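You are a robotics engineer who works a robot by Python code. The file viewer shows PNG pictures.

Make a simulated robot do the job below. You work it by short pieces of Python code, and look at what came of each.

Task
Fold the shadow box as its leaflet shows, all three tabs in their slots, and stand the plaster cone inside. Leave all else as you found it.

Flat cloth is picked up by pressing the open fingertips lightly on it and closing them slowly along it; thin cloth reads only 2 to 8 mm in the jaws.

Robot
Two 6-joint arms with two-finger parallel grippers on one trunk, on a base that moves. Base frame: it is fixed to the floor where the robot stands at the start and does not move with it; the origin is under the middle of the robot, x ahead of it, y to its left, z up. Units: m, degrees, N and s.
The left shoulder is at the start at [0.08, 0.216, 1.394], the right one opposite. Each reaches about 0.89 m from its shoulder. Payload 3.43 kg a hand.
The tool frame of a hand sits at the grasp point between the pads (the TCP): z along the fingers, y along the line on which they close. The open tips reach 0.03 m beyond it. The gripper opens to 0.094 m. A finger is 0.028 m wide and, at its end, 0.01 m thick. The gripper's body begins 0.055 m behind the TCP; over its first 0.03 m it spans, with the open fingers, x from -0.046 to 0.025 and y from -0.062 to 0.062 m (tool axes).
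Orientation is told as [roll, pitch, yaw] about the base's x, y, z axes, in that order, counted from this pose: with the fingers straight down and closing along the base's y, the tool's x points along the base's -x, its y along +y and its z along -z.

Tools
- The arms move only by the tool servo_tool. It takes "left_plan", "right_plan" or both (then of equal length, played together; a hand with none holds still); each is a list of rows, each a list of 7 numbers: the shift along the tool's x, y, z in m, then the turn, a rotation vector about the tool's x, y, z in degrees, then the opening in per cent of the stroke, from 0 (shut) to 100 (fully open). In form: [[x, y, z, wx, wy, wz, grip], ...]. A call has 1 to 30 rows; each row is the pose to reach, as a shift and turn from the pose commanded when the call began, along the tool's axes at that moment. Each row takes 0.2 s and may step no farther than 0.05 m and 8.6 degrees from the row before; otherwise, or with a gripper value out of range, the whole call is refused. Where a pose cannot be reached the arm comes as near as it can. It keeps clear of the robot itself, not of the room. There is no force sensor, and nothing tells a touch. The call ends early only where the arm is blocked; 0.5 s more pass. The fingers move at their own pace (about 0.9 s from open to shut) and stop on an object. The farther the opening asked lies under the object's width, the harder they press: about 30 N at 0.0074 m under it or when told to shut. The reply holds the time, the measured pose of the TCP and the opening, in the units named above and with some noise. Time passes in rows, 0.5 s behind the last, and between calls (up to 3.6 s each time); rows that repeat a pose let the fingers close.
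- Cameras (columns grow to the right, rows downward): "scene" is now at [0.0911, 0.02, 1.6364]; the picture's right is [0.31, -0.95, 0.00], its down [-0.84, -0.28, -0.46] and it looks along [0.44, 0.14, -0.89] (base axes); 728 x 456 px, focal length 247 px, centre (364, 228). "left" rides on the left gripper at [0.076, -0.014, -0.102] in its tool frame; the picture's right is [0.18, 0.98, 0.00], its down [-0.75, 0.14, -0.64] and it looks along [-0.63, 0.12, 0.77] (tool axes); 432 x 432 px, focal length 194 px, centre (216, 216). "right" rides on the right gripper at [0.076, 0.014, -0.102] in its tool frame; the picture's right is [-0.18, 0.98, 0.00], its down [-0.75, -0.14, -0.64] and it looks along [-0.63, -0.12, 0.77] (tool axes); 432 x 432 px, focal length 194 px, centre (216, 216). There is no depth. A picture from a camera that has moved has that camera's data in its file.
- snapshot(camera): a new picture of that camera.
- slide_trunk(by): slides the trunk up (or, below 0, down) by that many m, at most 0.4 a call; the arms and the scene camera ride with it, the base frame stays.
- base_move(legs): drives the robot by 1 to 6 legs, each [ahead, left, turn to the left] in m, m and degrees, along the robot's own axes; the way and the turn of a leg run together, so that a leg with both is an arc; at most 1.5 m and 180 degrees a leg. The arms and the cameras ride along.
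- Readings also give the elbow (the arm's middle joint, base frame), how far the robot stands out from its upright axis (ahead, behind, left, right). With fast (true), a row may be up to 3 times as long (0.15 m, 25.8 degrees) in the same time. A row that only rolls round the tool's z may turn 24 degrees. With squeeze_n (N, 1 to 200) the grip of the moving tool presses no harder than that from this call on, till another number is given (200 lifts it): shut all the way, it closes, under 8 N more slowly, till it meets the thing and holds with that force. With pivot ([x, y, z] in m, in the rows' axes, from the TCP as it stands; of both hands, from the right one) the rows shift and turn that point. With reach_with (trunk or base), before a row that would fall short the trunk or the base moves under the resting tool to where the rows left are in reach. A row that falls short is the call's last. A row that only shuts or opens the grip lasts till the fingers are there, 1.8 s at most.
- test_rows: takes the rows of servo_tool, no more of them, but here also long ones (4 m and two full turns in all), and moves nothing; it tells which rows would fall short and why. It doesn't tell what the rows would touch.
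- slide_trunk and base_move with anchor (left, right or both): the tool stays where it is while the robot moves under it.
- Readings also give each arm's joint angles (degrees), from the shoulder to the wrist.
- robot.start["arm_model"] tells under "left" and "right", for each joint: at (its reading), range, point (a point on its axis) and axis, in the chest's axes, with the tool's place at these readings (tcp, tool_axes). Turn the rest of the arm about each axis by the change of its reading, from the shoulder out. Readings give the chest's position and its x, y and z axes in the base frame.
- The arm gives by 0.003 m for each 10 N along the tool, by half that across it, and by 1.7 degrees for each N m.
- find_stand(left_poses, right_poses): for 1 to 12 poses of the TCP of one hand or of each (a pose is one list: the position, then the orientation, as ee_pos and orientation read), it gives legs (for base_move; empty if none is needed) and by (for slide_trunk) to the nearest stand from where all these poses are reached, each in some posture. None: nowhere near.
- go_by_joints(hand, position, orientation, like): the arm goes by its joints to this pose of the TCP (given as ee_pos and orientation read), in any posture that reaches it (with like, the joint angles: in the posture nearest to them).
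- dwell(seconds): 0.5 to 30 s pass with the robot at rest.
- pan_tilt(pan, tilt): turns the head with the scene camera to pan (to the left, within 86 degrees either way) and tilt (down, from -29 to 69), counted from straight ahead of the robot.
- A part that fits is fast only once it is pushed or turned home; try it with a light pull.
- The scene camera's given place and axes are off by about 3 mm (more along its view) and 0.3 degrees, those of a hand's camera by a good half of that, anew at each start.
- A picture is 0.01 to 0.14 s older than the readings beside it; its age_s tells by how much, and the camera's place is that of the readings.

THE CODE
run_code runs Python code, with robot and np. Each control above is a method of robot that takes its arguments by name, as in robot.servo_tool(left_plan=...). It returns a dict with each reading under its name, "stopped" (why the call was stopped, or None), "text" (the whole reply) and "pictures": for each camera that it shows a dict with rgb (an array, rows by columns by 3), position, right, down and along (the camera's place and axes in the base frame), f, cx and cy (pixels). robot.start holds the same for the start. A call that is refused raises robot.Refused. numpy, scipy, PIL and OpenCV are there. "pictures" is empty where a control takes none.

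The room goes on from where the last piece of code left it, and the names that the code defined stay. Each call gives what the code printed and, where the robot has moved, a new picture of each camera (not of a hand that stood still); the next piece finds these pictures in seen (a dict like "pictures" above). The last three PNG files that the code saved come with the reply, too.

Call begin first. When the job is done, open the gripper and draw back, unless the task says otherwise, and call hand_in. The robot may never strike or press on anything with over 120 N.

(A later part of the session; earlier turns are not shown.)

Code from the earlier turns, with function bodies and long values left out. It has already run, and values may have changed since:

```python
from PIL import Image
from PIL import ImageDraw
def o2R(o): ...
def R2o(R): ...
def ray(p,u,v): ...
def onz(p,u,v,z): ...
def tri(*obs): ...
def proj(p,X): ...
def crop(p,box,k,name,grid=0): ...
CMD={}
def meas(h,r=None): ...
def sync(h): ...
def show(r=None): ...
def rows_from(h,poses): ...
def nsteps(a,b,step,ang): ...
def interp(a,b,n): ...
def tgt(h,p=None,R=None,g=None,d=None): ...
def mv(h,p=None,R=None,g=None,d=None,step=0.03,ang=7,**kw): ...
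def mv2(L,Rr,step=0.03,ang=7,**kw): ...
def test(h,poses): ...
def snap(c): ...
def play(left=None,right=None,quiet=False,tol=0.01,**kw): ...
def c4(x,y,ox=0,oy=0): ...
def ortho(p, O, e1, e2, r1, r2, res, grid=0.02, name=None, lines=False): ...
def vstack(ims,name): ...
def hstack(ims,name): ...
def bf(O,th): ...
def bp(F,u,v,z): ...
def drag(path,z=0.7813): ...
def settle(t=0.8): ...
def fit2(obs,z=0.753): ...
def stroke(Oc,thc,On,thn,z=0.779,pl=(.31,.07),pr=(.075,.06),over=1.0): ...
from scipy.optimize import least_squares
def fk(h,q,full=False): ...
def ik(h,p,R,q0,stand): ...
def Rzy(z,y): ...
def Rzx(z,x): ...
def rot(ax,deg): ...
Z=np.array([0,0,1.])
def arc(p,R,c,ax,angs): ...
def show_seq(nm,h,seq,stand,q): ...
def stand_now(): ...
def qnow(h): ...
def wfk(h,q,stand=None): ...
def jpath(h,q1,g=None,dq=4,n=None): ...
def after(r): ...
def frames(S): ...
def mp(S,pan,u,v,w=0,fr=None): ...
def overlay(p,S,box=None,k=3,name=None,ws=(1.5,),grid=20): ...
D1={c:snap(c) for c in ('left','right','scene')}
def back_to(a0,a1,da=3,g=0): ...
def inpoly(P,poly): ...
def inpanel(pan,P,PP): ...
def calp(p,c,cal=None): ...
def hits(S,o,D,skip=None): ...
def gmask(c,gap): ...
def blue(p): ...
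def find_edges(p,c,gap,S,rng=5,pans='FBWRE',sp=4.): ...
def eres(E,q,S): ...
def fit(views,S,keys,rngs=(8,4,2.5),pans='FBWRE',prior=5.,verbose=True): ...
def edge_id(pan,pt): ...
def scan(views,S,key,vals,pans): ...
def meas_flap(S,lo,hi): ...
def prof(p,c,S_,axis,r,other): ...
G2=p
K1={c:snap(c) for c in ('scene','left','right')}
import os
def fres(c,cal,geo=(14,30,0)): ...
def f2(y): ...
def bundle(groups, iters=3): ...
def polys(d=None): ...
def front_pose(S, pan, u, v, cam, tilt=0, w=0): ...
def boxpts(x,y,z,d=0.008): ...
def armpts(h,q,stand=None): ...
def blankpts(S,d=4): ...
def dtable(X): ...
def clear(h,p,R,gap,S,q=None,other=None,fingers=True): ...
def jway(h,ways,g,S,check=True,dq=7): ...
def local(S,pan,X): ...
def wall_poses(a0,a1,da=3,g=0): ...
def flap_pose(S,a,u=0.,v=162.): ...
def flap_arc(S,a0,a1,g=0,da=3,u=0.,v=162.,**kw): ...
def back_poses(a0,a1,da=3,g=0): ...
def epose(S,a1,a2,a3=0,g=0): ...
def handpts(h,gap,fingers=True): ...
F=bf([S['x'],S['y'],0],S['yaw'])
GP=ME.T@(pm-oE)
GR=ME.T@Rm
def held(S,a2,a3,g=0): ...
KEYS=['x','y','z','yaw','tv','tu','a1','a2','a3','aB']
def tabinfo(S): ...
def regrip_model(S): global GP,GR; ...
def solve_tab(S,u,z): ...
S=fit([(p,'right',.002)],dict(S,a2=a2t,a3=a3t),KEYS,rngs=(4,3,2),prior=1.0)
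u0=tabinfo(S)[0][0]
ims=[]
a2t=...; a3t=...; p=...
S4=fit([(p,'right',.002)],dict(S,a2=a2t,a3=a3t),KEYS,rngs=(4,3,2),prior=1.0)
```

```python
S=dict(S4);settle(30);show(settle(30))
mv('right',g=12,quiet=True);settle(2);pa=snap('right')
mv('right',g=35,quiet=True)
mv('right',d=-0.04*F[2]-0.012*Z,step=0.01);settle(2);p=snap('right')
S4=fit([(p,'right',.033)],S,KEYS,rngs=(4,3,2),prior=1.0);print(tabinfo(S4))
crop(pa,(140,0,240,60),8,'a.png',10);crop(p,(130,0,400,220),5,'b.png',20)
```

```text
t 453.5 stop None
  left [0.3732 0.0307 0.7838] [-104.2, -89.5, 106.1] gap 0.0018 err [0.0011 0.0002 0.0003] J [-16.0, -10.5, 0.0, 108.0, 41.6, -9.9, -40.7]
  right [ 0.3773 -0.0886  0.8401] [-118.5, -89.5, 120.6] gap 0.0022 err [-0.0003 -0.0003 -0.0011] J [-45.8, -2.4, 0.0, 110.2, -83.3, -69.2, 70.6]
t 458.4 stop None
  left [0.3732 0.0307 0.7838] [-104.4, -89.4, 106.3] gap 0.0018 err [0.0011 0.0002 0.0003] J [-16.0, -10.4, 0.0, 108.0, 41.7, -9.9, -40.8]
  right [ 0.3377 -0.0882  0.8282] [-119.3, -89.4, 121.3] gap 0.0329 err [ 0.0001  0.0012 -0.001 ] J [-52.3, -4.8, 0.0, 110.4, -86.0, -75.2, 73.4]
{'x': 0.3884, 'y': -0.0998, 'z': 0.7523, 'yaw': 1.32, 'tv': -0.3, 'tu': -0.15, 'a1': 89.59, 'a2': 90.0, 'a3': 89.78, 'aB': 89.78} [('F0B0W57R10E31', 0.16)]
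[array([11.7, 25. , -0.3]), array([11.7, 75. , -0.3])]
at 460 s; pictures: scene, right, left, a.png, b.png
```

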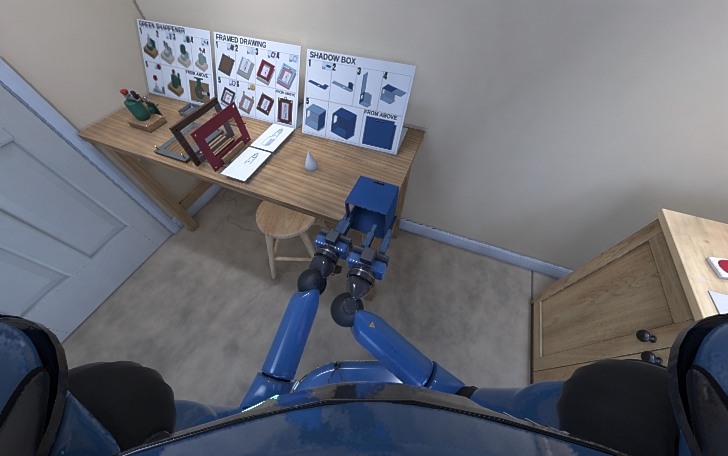

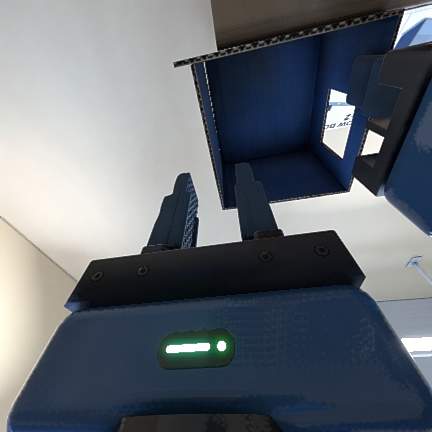

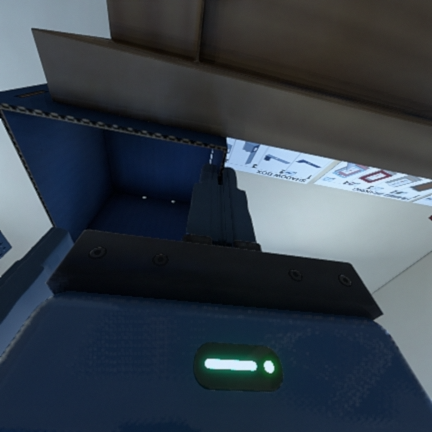

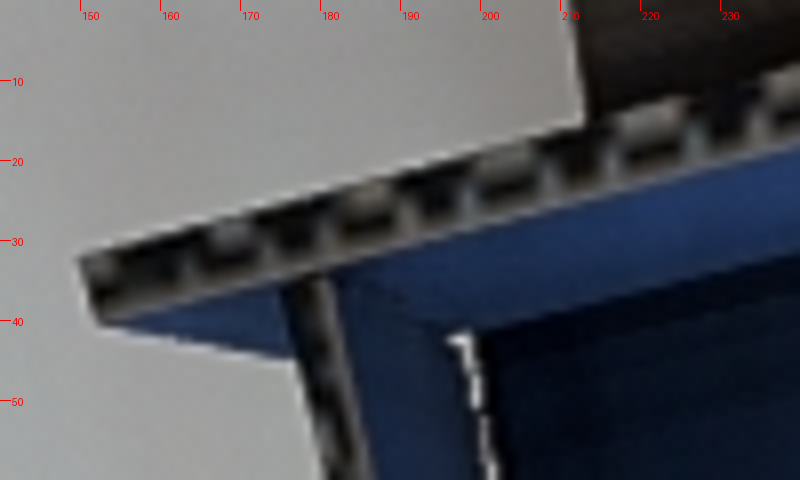

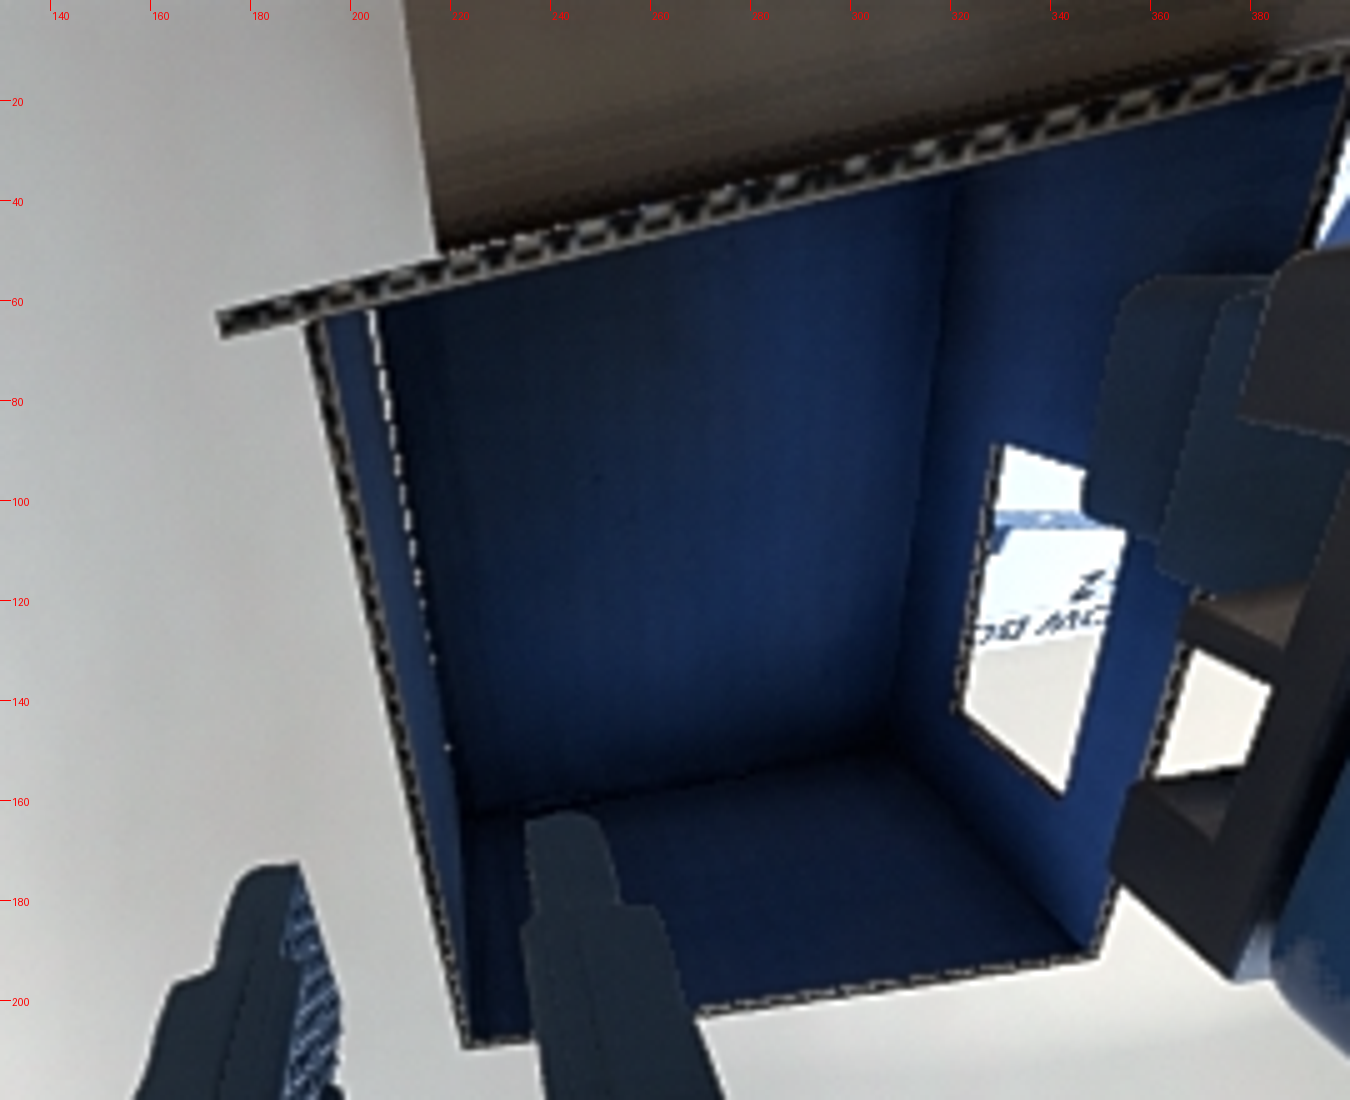

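```python
mv('right',d=-0.03*F[1],step=0.015,quiet=True)
Rv=Rzx(F[2]*0.98-Z*0.1,-Z)
pv=bp(F,-.03,-.05,0.765);print(clear('right',pv,Rv,.094,S))
mv('right',pv,Rv,g=60,step=0.015);settle();p=snap('right')
uv=proj(calp(p,'right'),mp(S,'F',12,50));print(uv);u_,v_=map(int,uv)
crop(p,(u_-50,v_-35,u_+50,v_+45),12,'a.png',10)
```

```text
{'table': 35, 'blank': 18, 'hand': 44}
t 462.6 stop None
  left [0.3732 0.0307 0.7838] [-103.1, -89.5, 104.9] gap 0.0018 err [0.0011 0.0002 0.0003] J [-16.0, -10.5, 0.0, 108.0, 41.7, -9.9, -40.8]
  right [ 0.3411 -0.1316  0.7635] [-0.4, -84.4, 2.5] gap 0.0564 err [ 0.0004 -0.0005 -0.0015] J [-49.7, -11.7, 0.0, 109.1, -81.7, -73.0, 80.4]
[254.8719 140.5858]
at 463 s; pictures: scene, right, a.png
```

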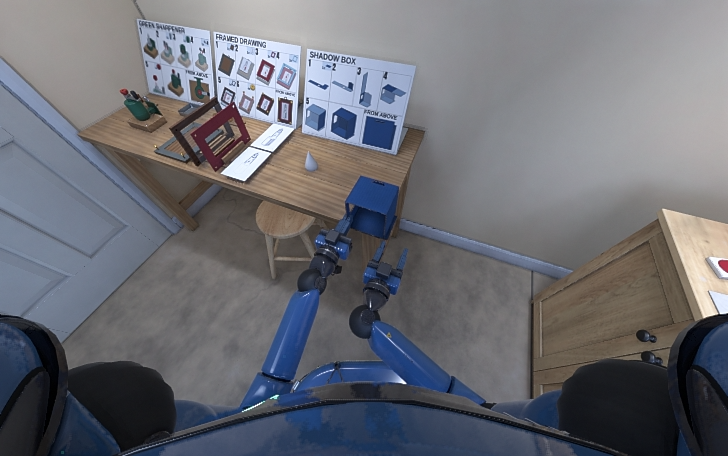

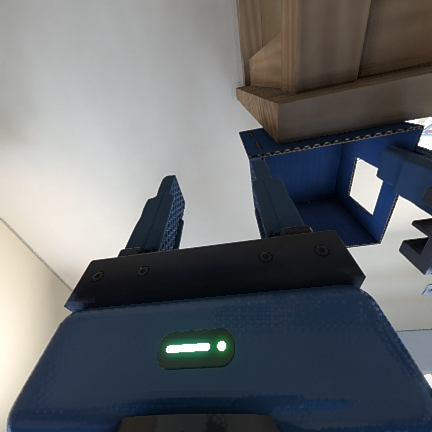

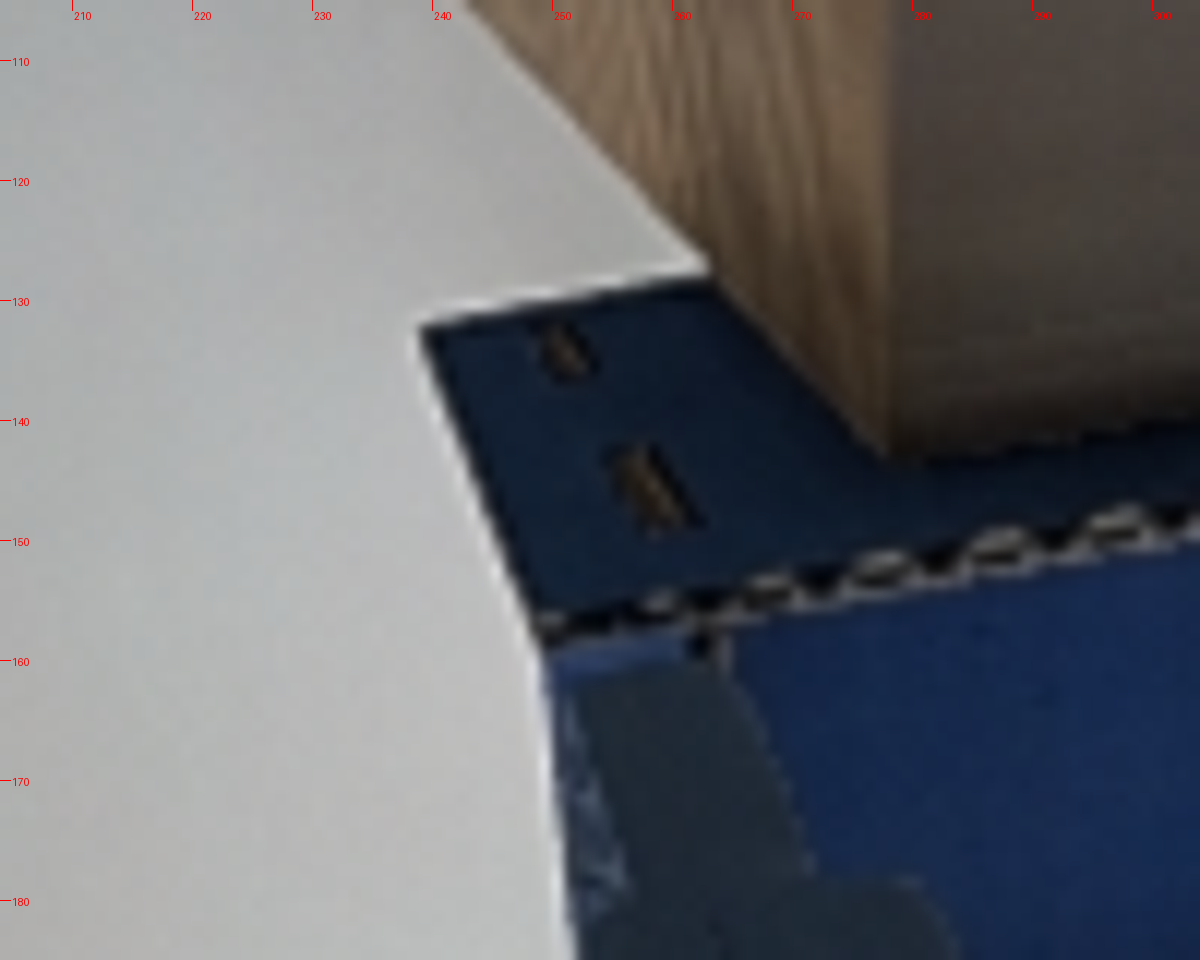

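```python
mv('right',d=-0.10*F[1]+0.05*Z,step=0.02,quiet=True)
mv('right',bp(F,-.16,0.0,0.88),Rzx(F[2]+0.45*F[1]-0.2*Z,-Z),g=60,step=0.02,quiet=True)
D=0.045*F[2]+0.10*F[1]
mv('left',d=0.0008*Z,quiet=True)
mv('left',d=D,step=0.006,quiet=True)
mv('left',d=-0.0008*Z,quiet=True);show(settle())
S.update(x=S['x']+D[0],y=S['y']+D[1]);p=snap('right')
overlay(calp(p,'right'),S,(100,0,400,240),4,'a.png')
```

```text
t 472.4 stop None
  left [0.415  0.1329 0.7838] [-98.1, -89.5, 99.9] gap 0.0018 err [0.0008 0.0012 0.0003] J [-0.8, 0.4, 0.0, 97.0, 72.3, -22.9, -70.4]
  right [ 0.3957 -0.2593  0.8797] [0.2, -79.6, 25.7] gap 0.0564 err [ 0.0012  0.0003 -0.0003] J [2.3, -26.9, 0.0, 144.6, 6.1, -38.4, -5.5]
at 472 s; pictures: scene, right, left, a.png
```

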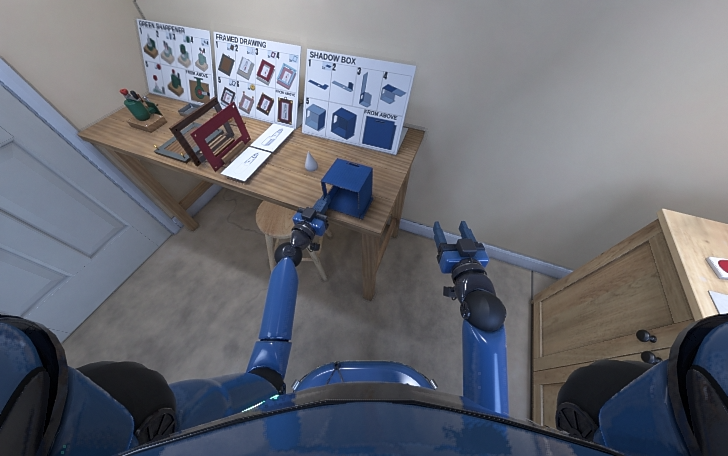

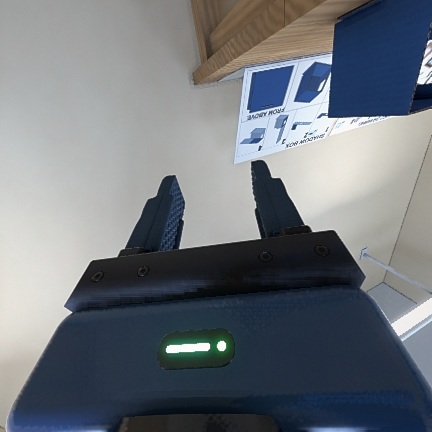

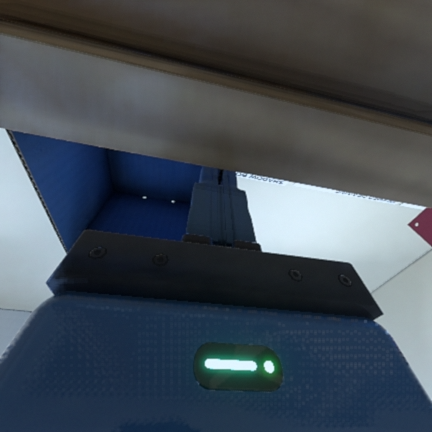

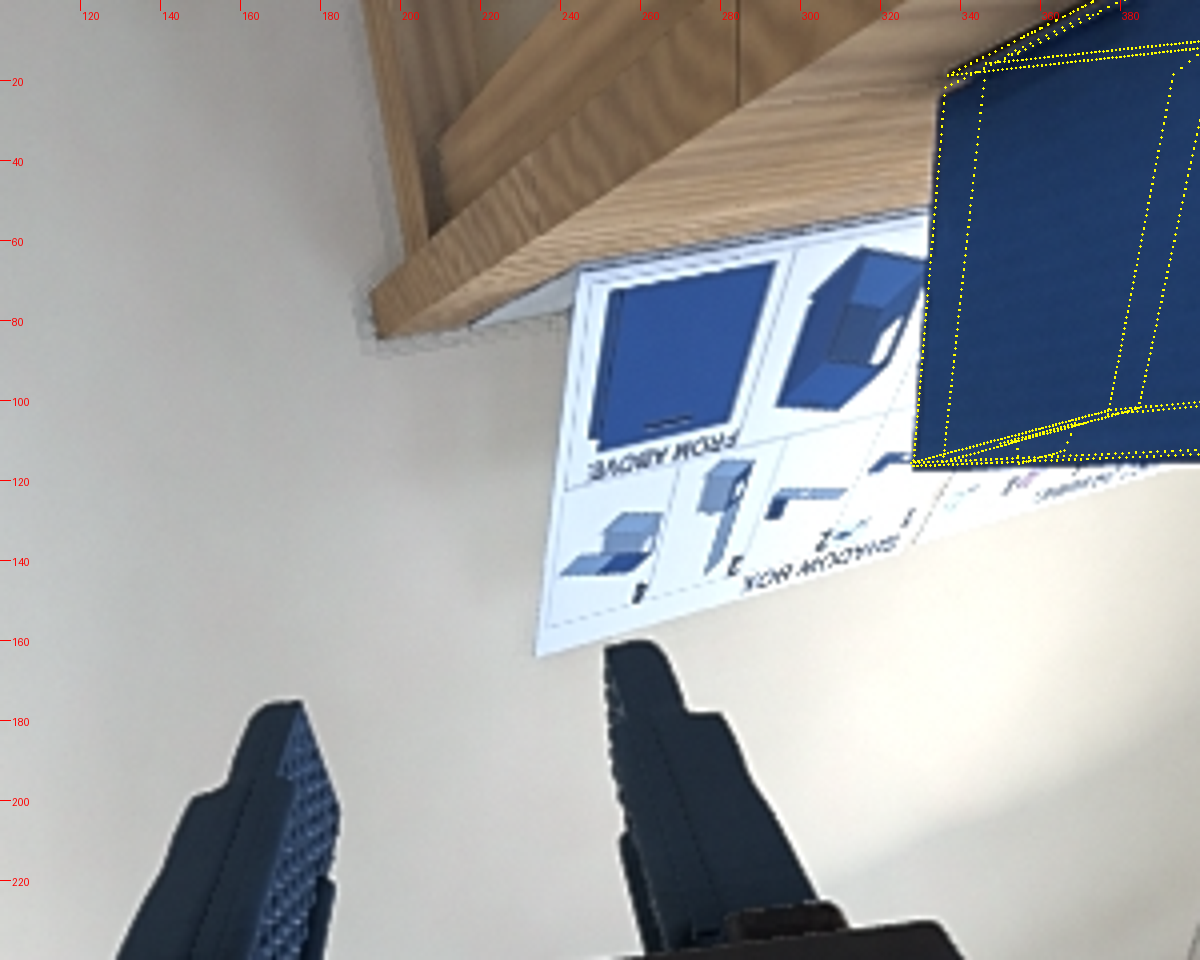

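```python
F=bf([S['x'],S['y'],0],S['yaw'])
mv('left',g=25,quiet=True);mv('left',d=-0.07*F[2],step=0.012,quiet=True)
mv('left',d=0.08*Z+0.06*F[1],step=0.02)
apex,e=tri((calp(G2,'right'),349.5,150.8),(calp(D1['right'],'right'),248.8,98.3),(calp(K1['left'],'left'),380.5,117.5),(calp(K1['right'],'right'),248.5,100.5));print(apex,e)
g2=calp(G2,'right')
for uv in ((307,148),(316,133),(318,156.5)): X=onz(g2,*uv,.75);print(X,np.linalg.norm((X-apex)[:2]))
```

```text
t 476.2 stop None
  left [0.3437 0.1909 0.8621] [-90.8, -89.5, 92.7] gap 0.0237 err [ 0.0009  0.0007 -0.0014] J [13.6, -2.9, 0.0, 115.1, 62.7, -41.6, -54.9]
  right [ 0.3956 -0.2593  0.8797] [0.2, -79.6, 25.7] gap 0.0564 err [ 0.0011  0.0003 -0.0003] J [2.3, -26.9, 0.0, 144.6, 6.1, -38.4, -5.5]
[0.581  0.2848 0.8219] [0.0015, 0.0022, 0.0037, 0.0016]
[0.5808 0.2602 0.75  ] 0.02455892365608632
[0.5572 0.286  0.75  ] 0.02387273785638298
[0.6175 0.3113 0.75  ] 0.045099954766213236
at 476 s; pictures: scene, left
```

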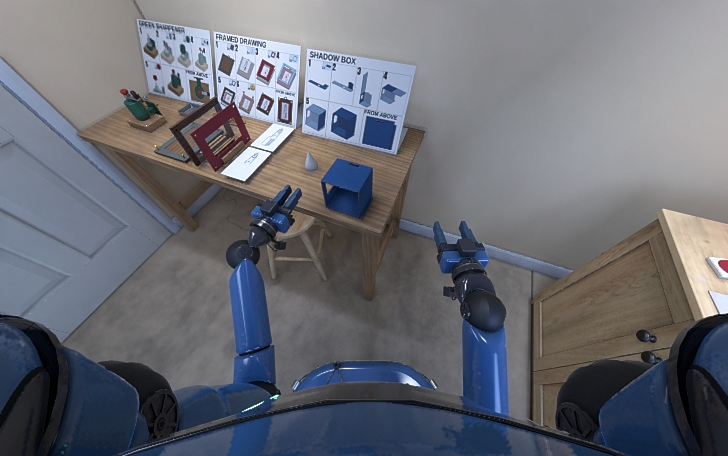

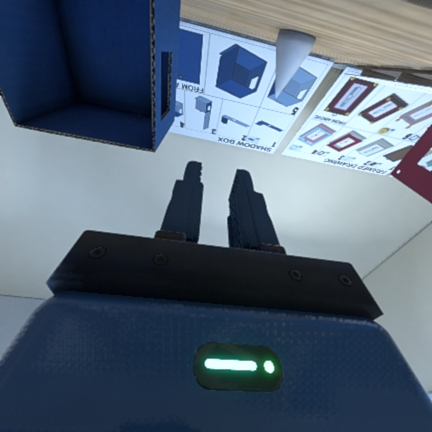

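```python
PIT=18
def Rcone(yaw):
    d=np.array([np.cos(np.radians(yaw)),np.sin(np.radians(yaw)),0]);return Rzx(d*np.cos(np.radians(PIT))-Z*np.sin(np.radians(PIT)),Z),d
CONE=np.array([.581,.285,.75]);YW=5
Rc,dc=Rcone(YW);pg=CONE-0.014*dc+0.042*Z
Rb,db=Rcone(S['yaw']);pb=bp(F,.072,.052,.753)-0.014*db+0.042*Z
q0=[13,-3,0,115,62,-41,125]
show_seq('L','left',[(pg-0.09*dc+0.02*Z,Rc),(pg,Rc),(pg+0.03*Z-0.2*dc,Rc),(pb-0.11*db+.012*Z,Rb),(pb,Rb)],stand_now(),q0)
print(clear('left',pb,Rb,.036,S),clear('left',pb,Rb,.06,S),clear('left',pb+.006*Z,Rb,.036,S),clear('left',pg,Rc,.07,S))
q1=qnow('left').copy();q1[6]+=180
PW=jway('left',[q1],70,S)
```

```text
L [0.477 0.276 0.812] [ 10.  23.  84.  41. -45. 138.] 
   L [0.567 0.284 0.792] [  6.  37.  56.  49. -32. 128.] 
   L [0.368 0.266 0.822] [ 18.   9. 105.  44. -56. 138.] 
   L [0.356 0.072 0.807] [ -7.  -8. 121.  22. -44. 159.] 
   L [0.466 0.075 0.795] [-12.   8. 101.  18. -39. 163.] 
{'table': 18, 'blank': 13, 'hand': 236} {'table': 18, 'blank': 10, 'hand': 236} {'table': 24, 'blank': 13, 'hand': 236} {'table': 15, 'blank': 86, 'hand': 437}
27 rows; min clearances {'table': 70, 'blank': 54, 'hand': 318, 'a_table': 229, 'a_blank': 243, 'a_hand': 366, 'a_arm': 330}
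at 476 s; pictures: none, as the robot has not moved
```

```python
play(left=PW,quiet=True)
mv('left',pg-0.16*dc+0.05*Z,Rc,step=0.025,quiet=True)
mv('left',pg-0.085*dc+0.004*Z,step=0.02);settle()
p=snap('left');q=calp(p,'left');Q1=p
crop(p,(130,60,330,230),6,'a.png',10)
im=Image.open('a.png');d=ImageDraw.Draw(im)
for X in [CONE+[0,0,.072]]+[CONE+.025*np.array([np.cos(t),np.sin(t),0]) for t in np.linspace(0,6.28,60)]:
    u=(proj(q,X)-[130,60])*6;d.ellipse([u[0]-1.5,u[1]-1.5,u[0]+1.5,u[1]+1.5],fill='red')
im.save('a.png')
```

```text
t 484.9 stop None
  left [0.4835 0.2766 0.7963] [-0.3, 72.3, -175.5] gap 0.0657 err [0.0011 0.0002 0.0003] J [9.9, 23.1, 0.0, 80.0, 44.1, -42.2, 134.6]
  right [ 0.3958 -0.2592  0.8796] [0.2, -79.6, 25.7] gap 0.0564 err [ 0.0013  0.0004 -0.0004] J [2.3, -26.9, 0.0, 144.6, 6.1, -38.4, -5.5]
at 486 s; pictures: scene, left, a.png
```

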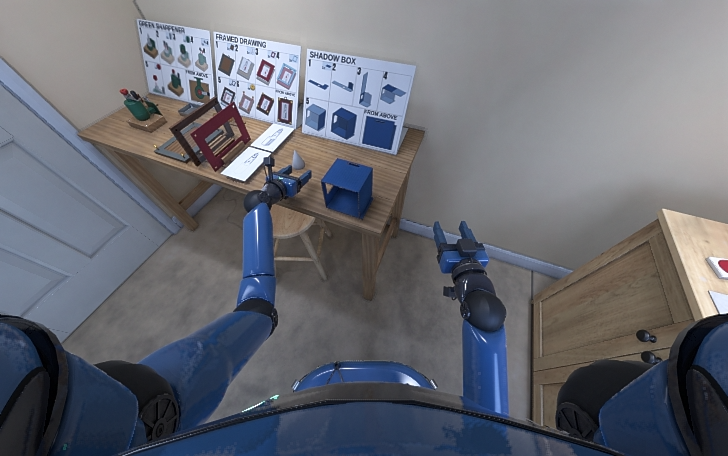

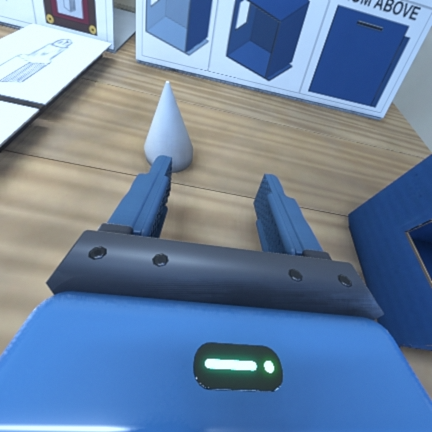

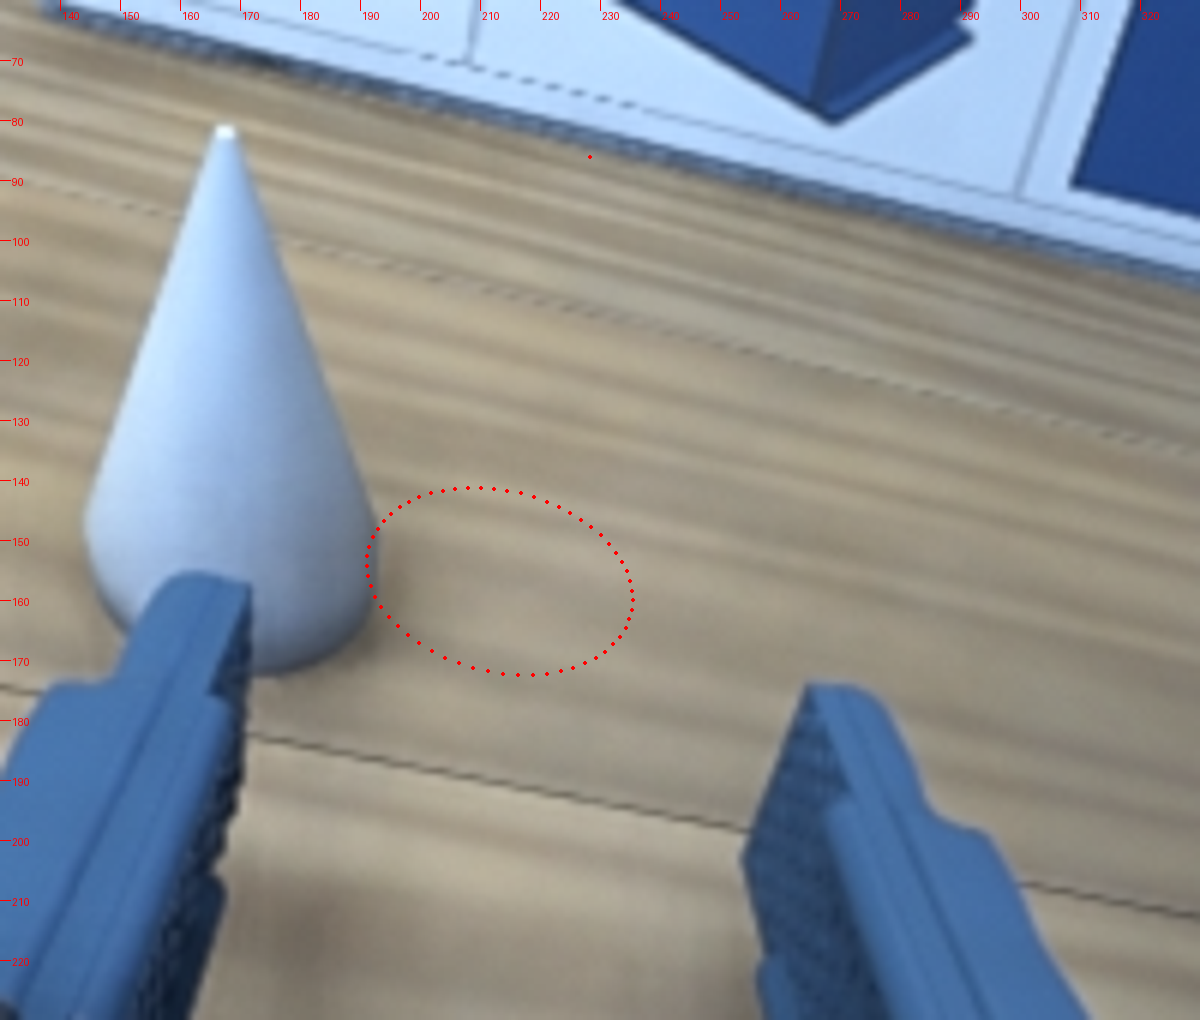

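```python
pts=[(144,147),(146,157),(151,165.5),(174,172.7),(183,170.5),(190,164),(192.7,155)]
B=np.array([onz(q,u,v,.75)[:2] for u,v in pts])
r=least_squares(lambda c:np.linalg.norm(B-c[:2],axis=1)-c[2],[.58,.33,.025]);print(r.x,r.fun)
CONE=np.r_[r.x[:2],.75]
o,d_=ray(q,167.5,81.8);t=((CONE-o)[:2]@d_[:2])/(d_[:2]@d_[:2]);print('apex',o+t*d_)
sc=snap('scene');print('scene',onz(sc,298.5,165,.75))
overlay(sc,S,(210,110,420,240),6,'a.png')
```

```text
[0.5672 0.3313 0.0256] [ 0.0019 -0.0019 -0.0007  0.0011  0.001  -0.0007 -0.0007]
apex [0.5673 0.3308 0.8199]
scene [0.5644 0.3334 0.75  ]
at 486 s; pictures: a.png
```

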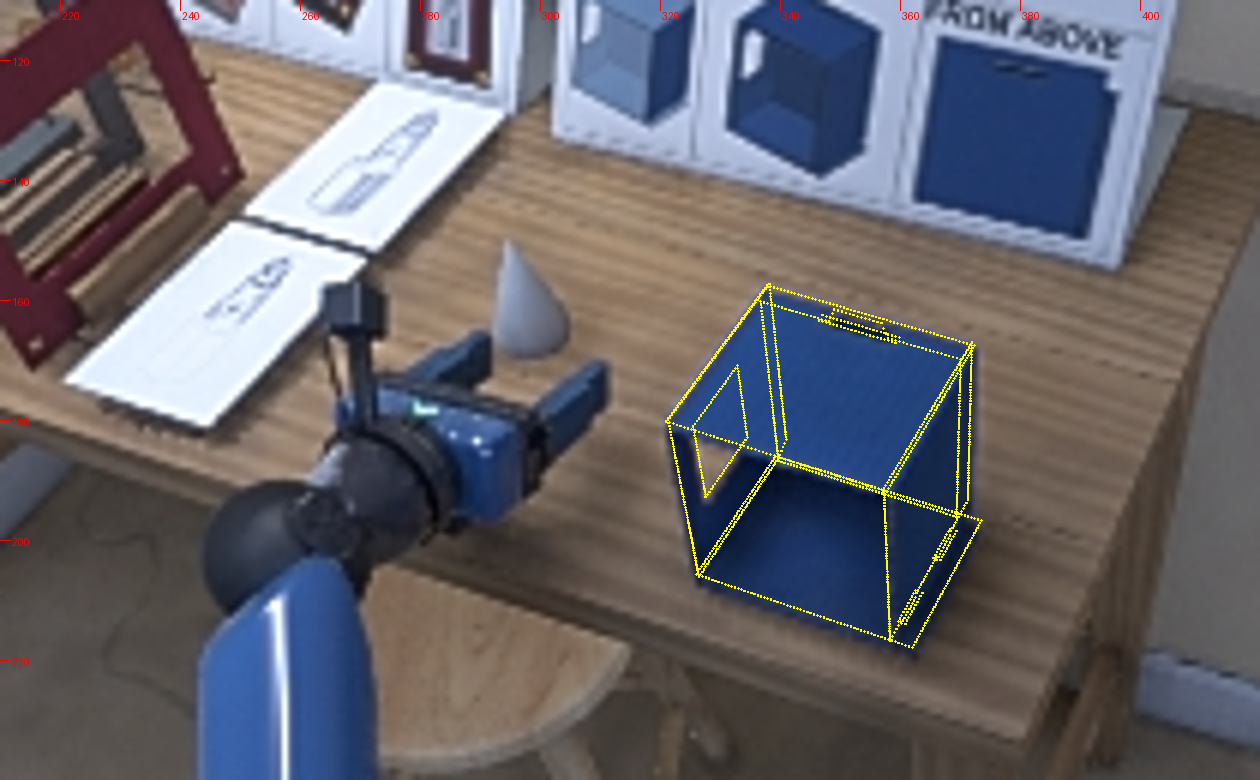

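```python
def conepic(name,C=None,box=(130,40,330,250)):
    p=snap('left');q=calp(p,'left');crop(p,box,5,name,10);im=Image.open(name);d=ImageDraw.Draw(im);C=CONE if C is None else C
    for X in [C+[0,0,.07]]+[C+.025*np.array([np.cos(t),np.sin(t),0]) for t in np.linspace(0,6.28,60)]:
        u=(proj(q,X)-box[:2])*5;d.ellipse([u[0]-1.5,u[1]-1.5,u[0]+1.5,u[1]+1.5],fill='red')
    im.save(name);return p
Rc,dc=Rcone(8);pg=CONE-0.014*dc+0.042*Z
mv('left',d=-0.02*dc,quiet=True)
mv('left',pg-0.085*dc+0.004*Z,Rc,g=75,step=0.015,quiet=True)
mv('left',pg-0.055*dc+0.001*Z,step=0.012);settle()
p=conepic('a.png')
```

```text
t 488.5 stop None
  left [0.499  0.323  0.7925] [-0.2, 72.4, -172.3] gap 0.0698 err [ 0.0001  0.0013 -0.0005] J [12.1, 29.0, 0.0, 69.9, 46.9, -38.8, 130.8]
  right [ 0.3958 -0.2593  0.8796] [0.2, -79.6, 25.7] gap 0.0564 err [ 0.0013  0.0003 -0.0004] J [2.3, -26.9, 0.0, 144.6, 6.1, -38.4, -5.5]
at 489 s; pictures: scene, left, a.png
```

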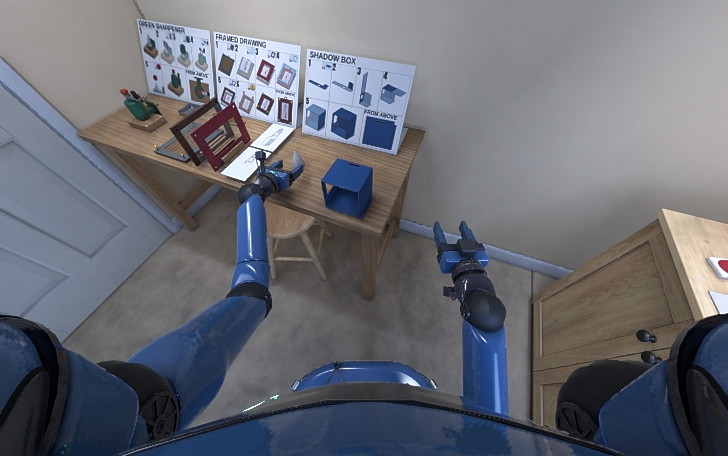

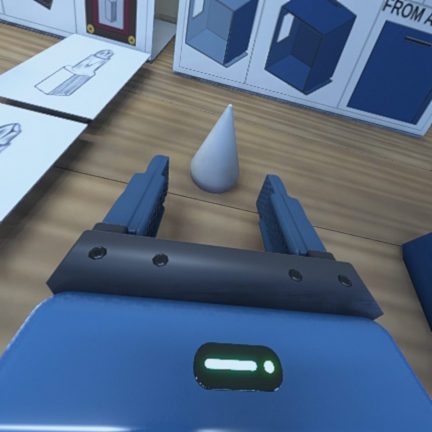

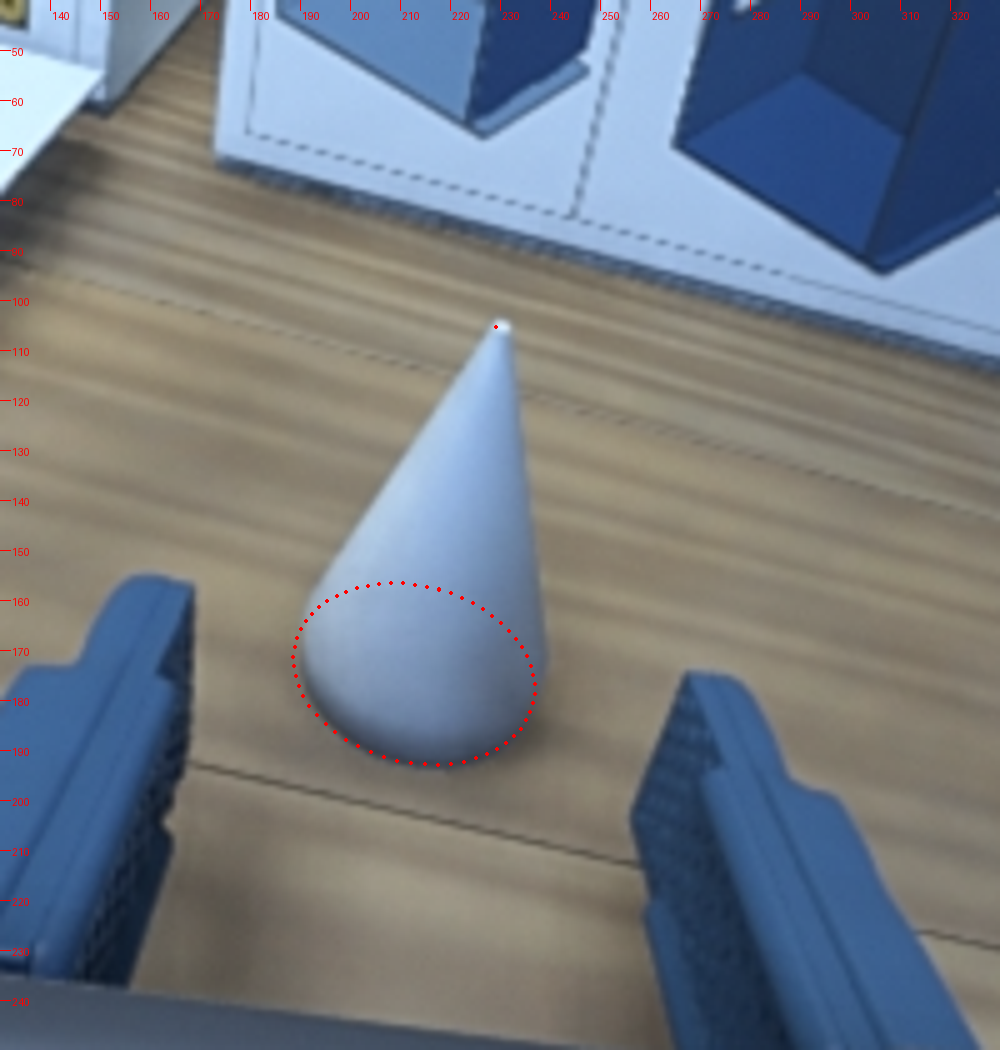

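```python
CONE=np.array([.5685,.3298,.75]);pg=CONE-0.014*dc+0.041*Z
mv('left',pg,step=0.008,quiet=True);settle(0.6)
mv('left',g=0,squeeze_n=12);settle(0.6);pa=conepic('a.png')
pm,Rm=meas('left');HC=Rm.T@(CONE-pm)
mv('left',d=0.015*Z,step=0.004);settle(1.0);pm2,Rm2=meas('left');pb_=conepic('b.png',pm2+Rm2@HC)
```

```text
t 493.9 stop None
  left [0.5562 0.3284 0.7909] [-0.1, 72.4, -172.4] gap 0.0379 err [ 0.0016  0.0005 -0.0001] J [9.2, 39.6, 0.0, 51.3, 52.6, -31.4, 123.5]
  right [ 0.3957 -0.2593  0.8796] [0.2, -79.6, 25.7] gap 0.0564 err [ 0.0012  0.0003 -0.0004] J [2.3, -26.9, 0.0, 144.6, 6.1, -38.4, -5.5]
t 495.6 stop None
  left [0.5565 0.3279 0.8063] [-0.3, 72.2, -172.5] gap 0.0379 err [0.0019 0.     0.0003] J [9.2, 39.2, 0.0, 54.7, 48.8, -33.3, 127.9]
  right [ 0.3958 -0.2592  0.8796] [0.2, -79.6, 25.7] gap 0.0564 err [ 0.0013  0.0004 -0.0004] J [2.3, -26.9, 0.0, 144.6, 6.1, -38.4, -5.5]
at 497 s; pictures: scene, left, a.png, b.png
```

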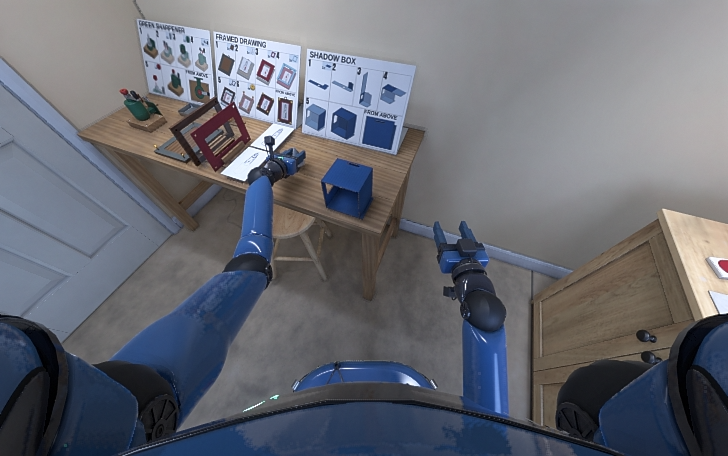

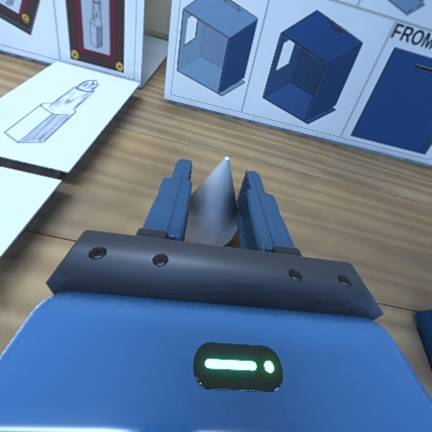

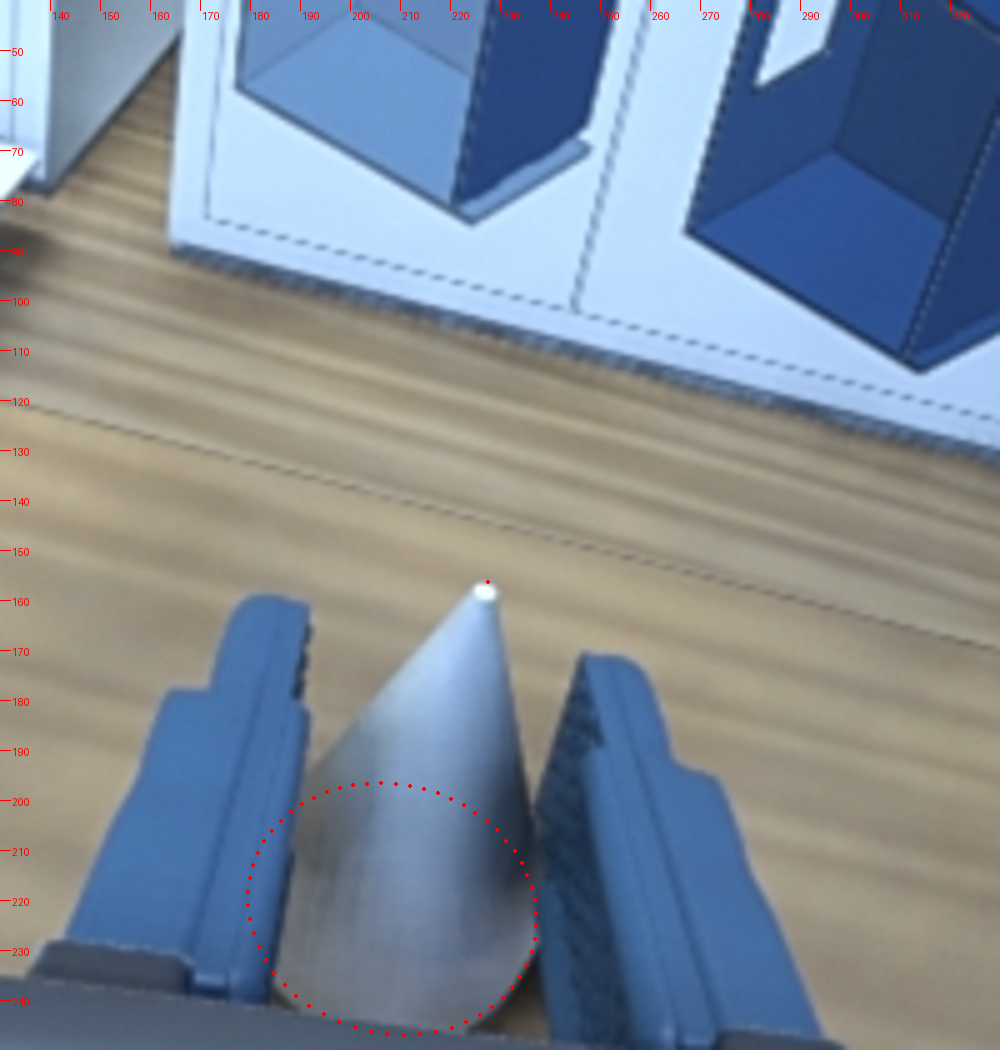

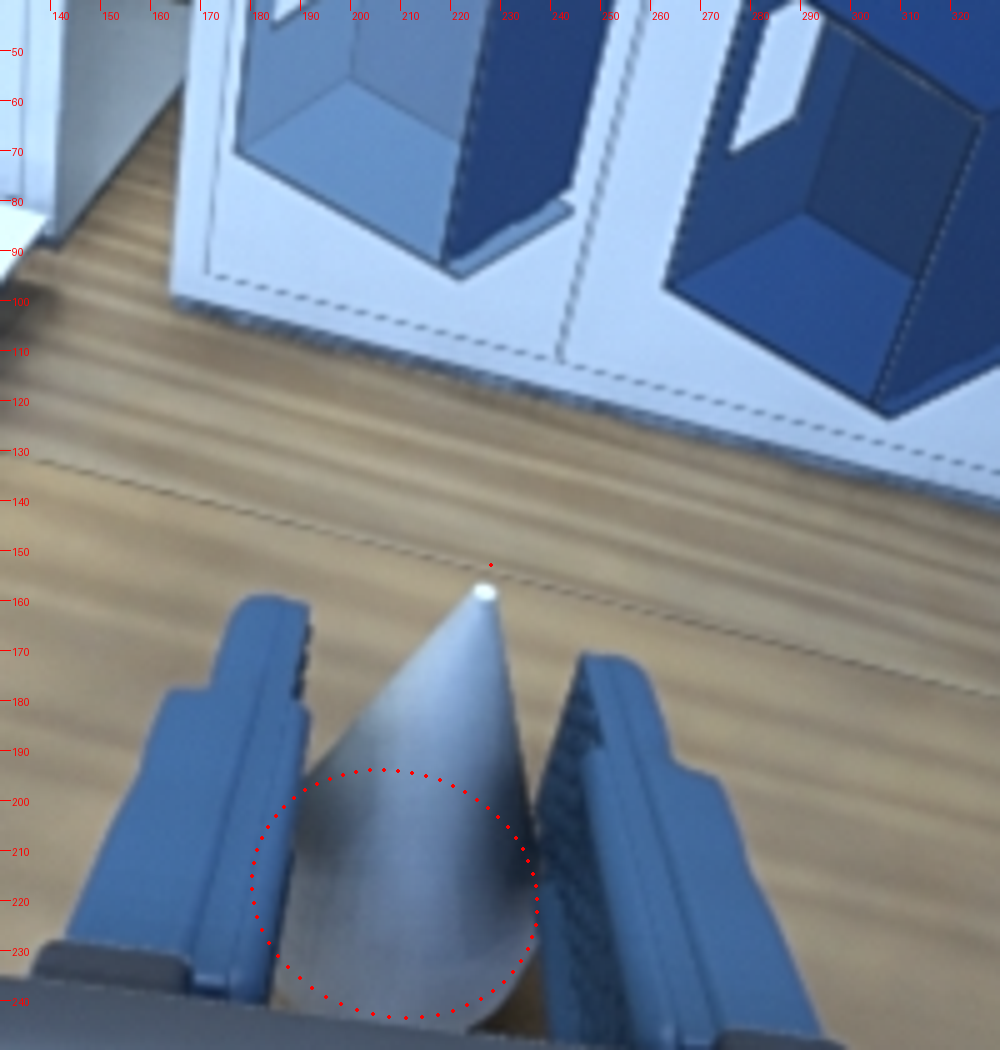

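```python
def cone_pose(C,R): return np.array(C)-R@HC,R
Rb,db=Rcone(S['yaw'])
mv('left',*cone_pose([.45,.27,.768],Rc),step=0.012,quiet=True)
mv('left',*cone_pose(bp(F,.20,-.042,.768),Rb),step=0.012,quiet=True)
mv('left',*cone_pose(bp(F,.072,-.042,.765),Rb),step=0.012);settle()
p=snap('left')
S5=fit([(p,'left',.038)],S,['x','y','yaw'],rngs=(6,4,2),prior=5)
overlay(calp(p,'left'),S5,(0,0,432,260),4,'a.png')
```

```text
t 504.1 stop None
  left [0.3737 0.0728 0.8073] [-0.5, 72.0, -179.2] gap 0.0379 err [-0.0008 -0.0002  0.0013] J [-8.2, -5.1, 0.0, 118.7, 20.4, -44.0, 160.2]
  right [ 0.3958 -0.2593  0.8796] [0.2, -79.6, 25.7] gap 0.0564 err [ 0.0013  0.0003 -0.0004] J [2.3, -26.9, 0.0, 144.6, 6.1, -38.4, -5.5]
{'x': 0.429, 'y': 0.0014, 'yaw': 1.5} [('F2B0W73R9E22', 0.27)]
at 505 s; pictures: scene, left, a.png
```

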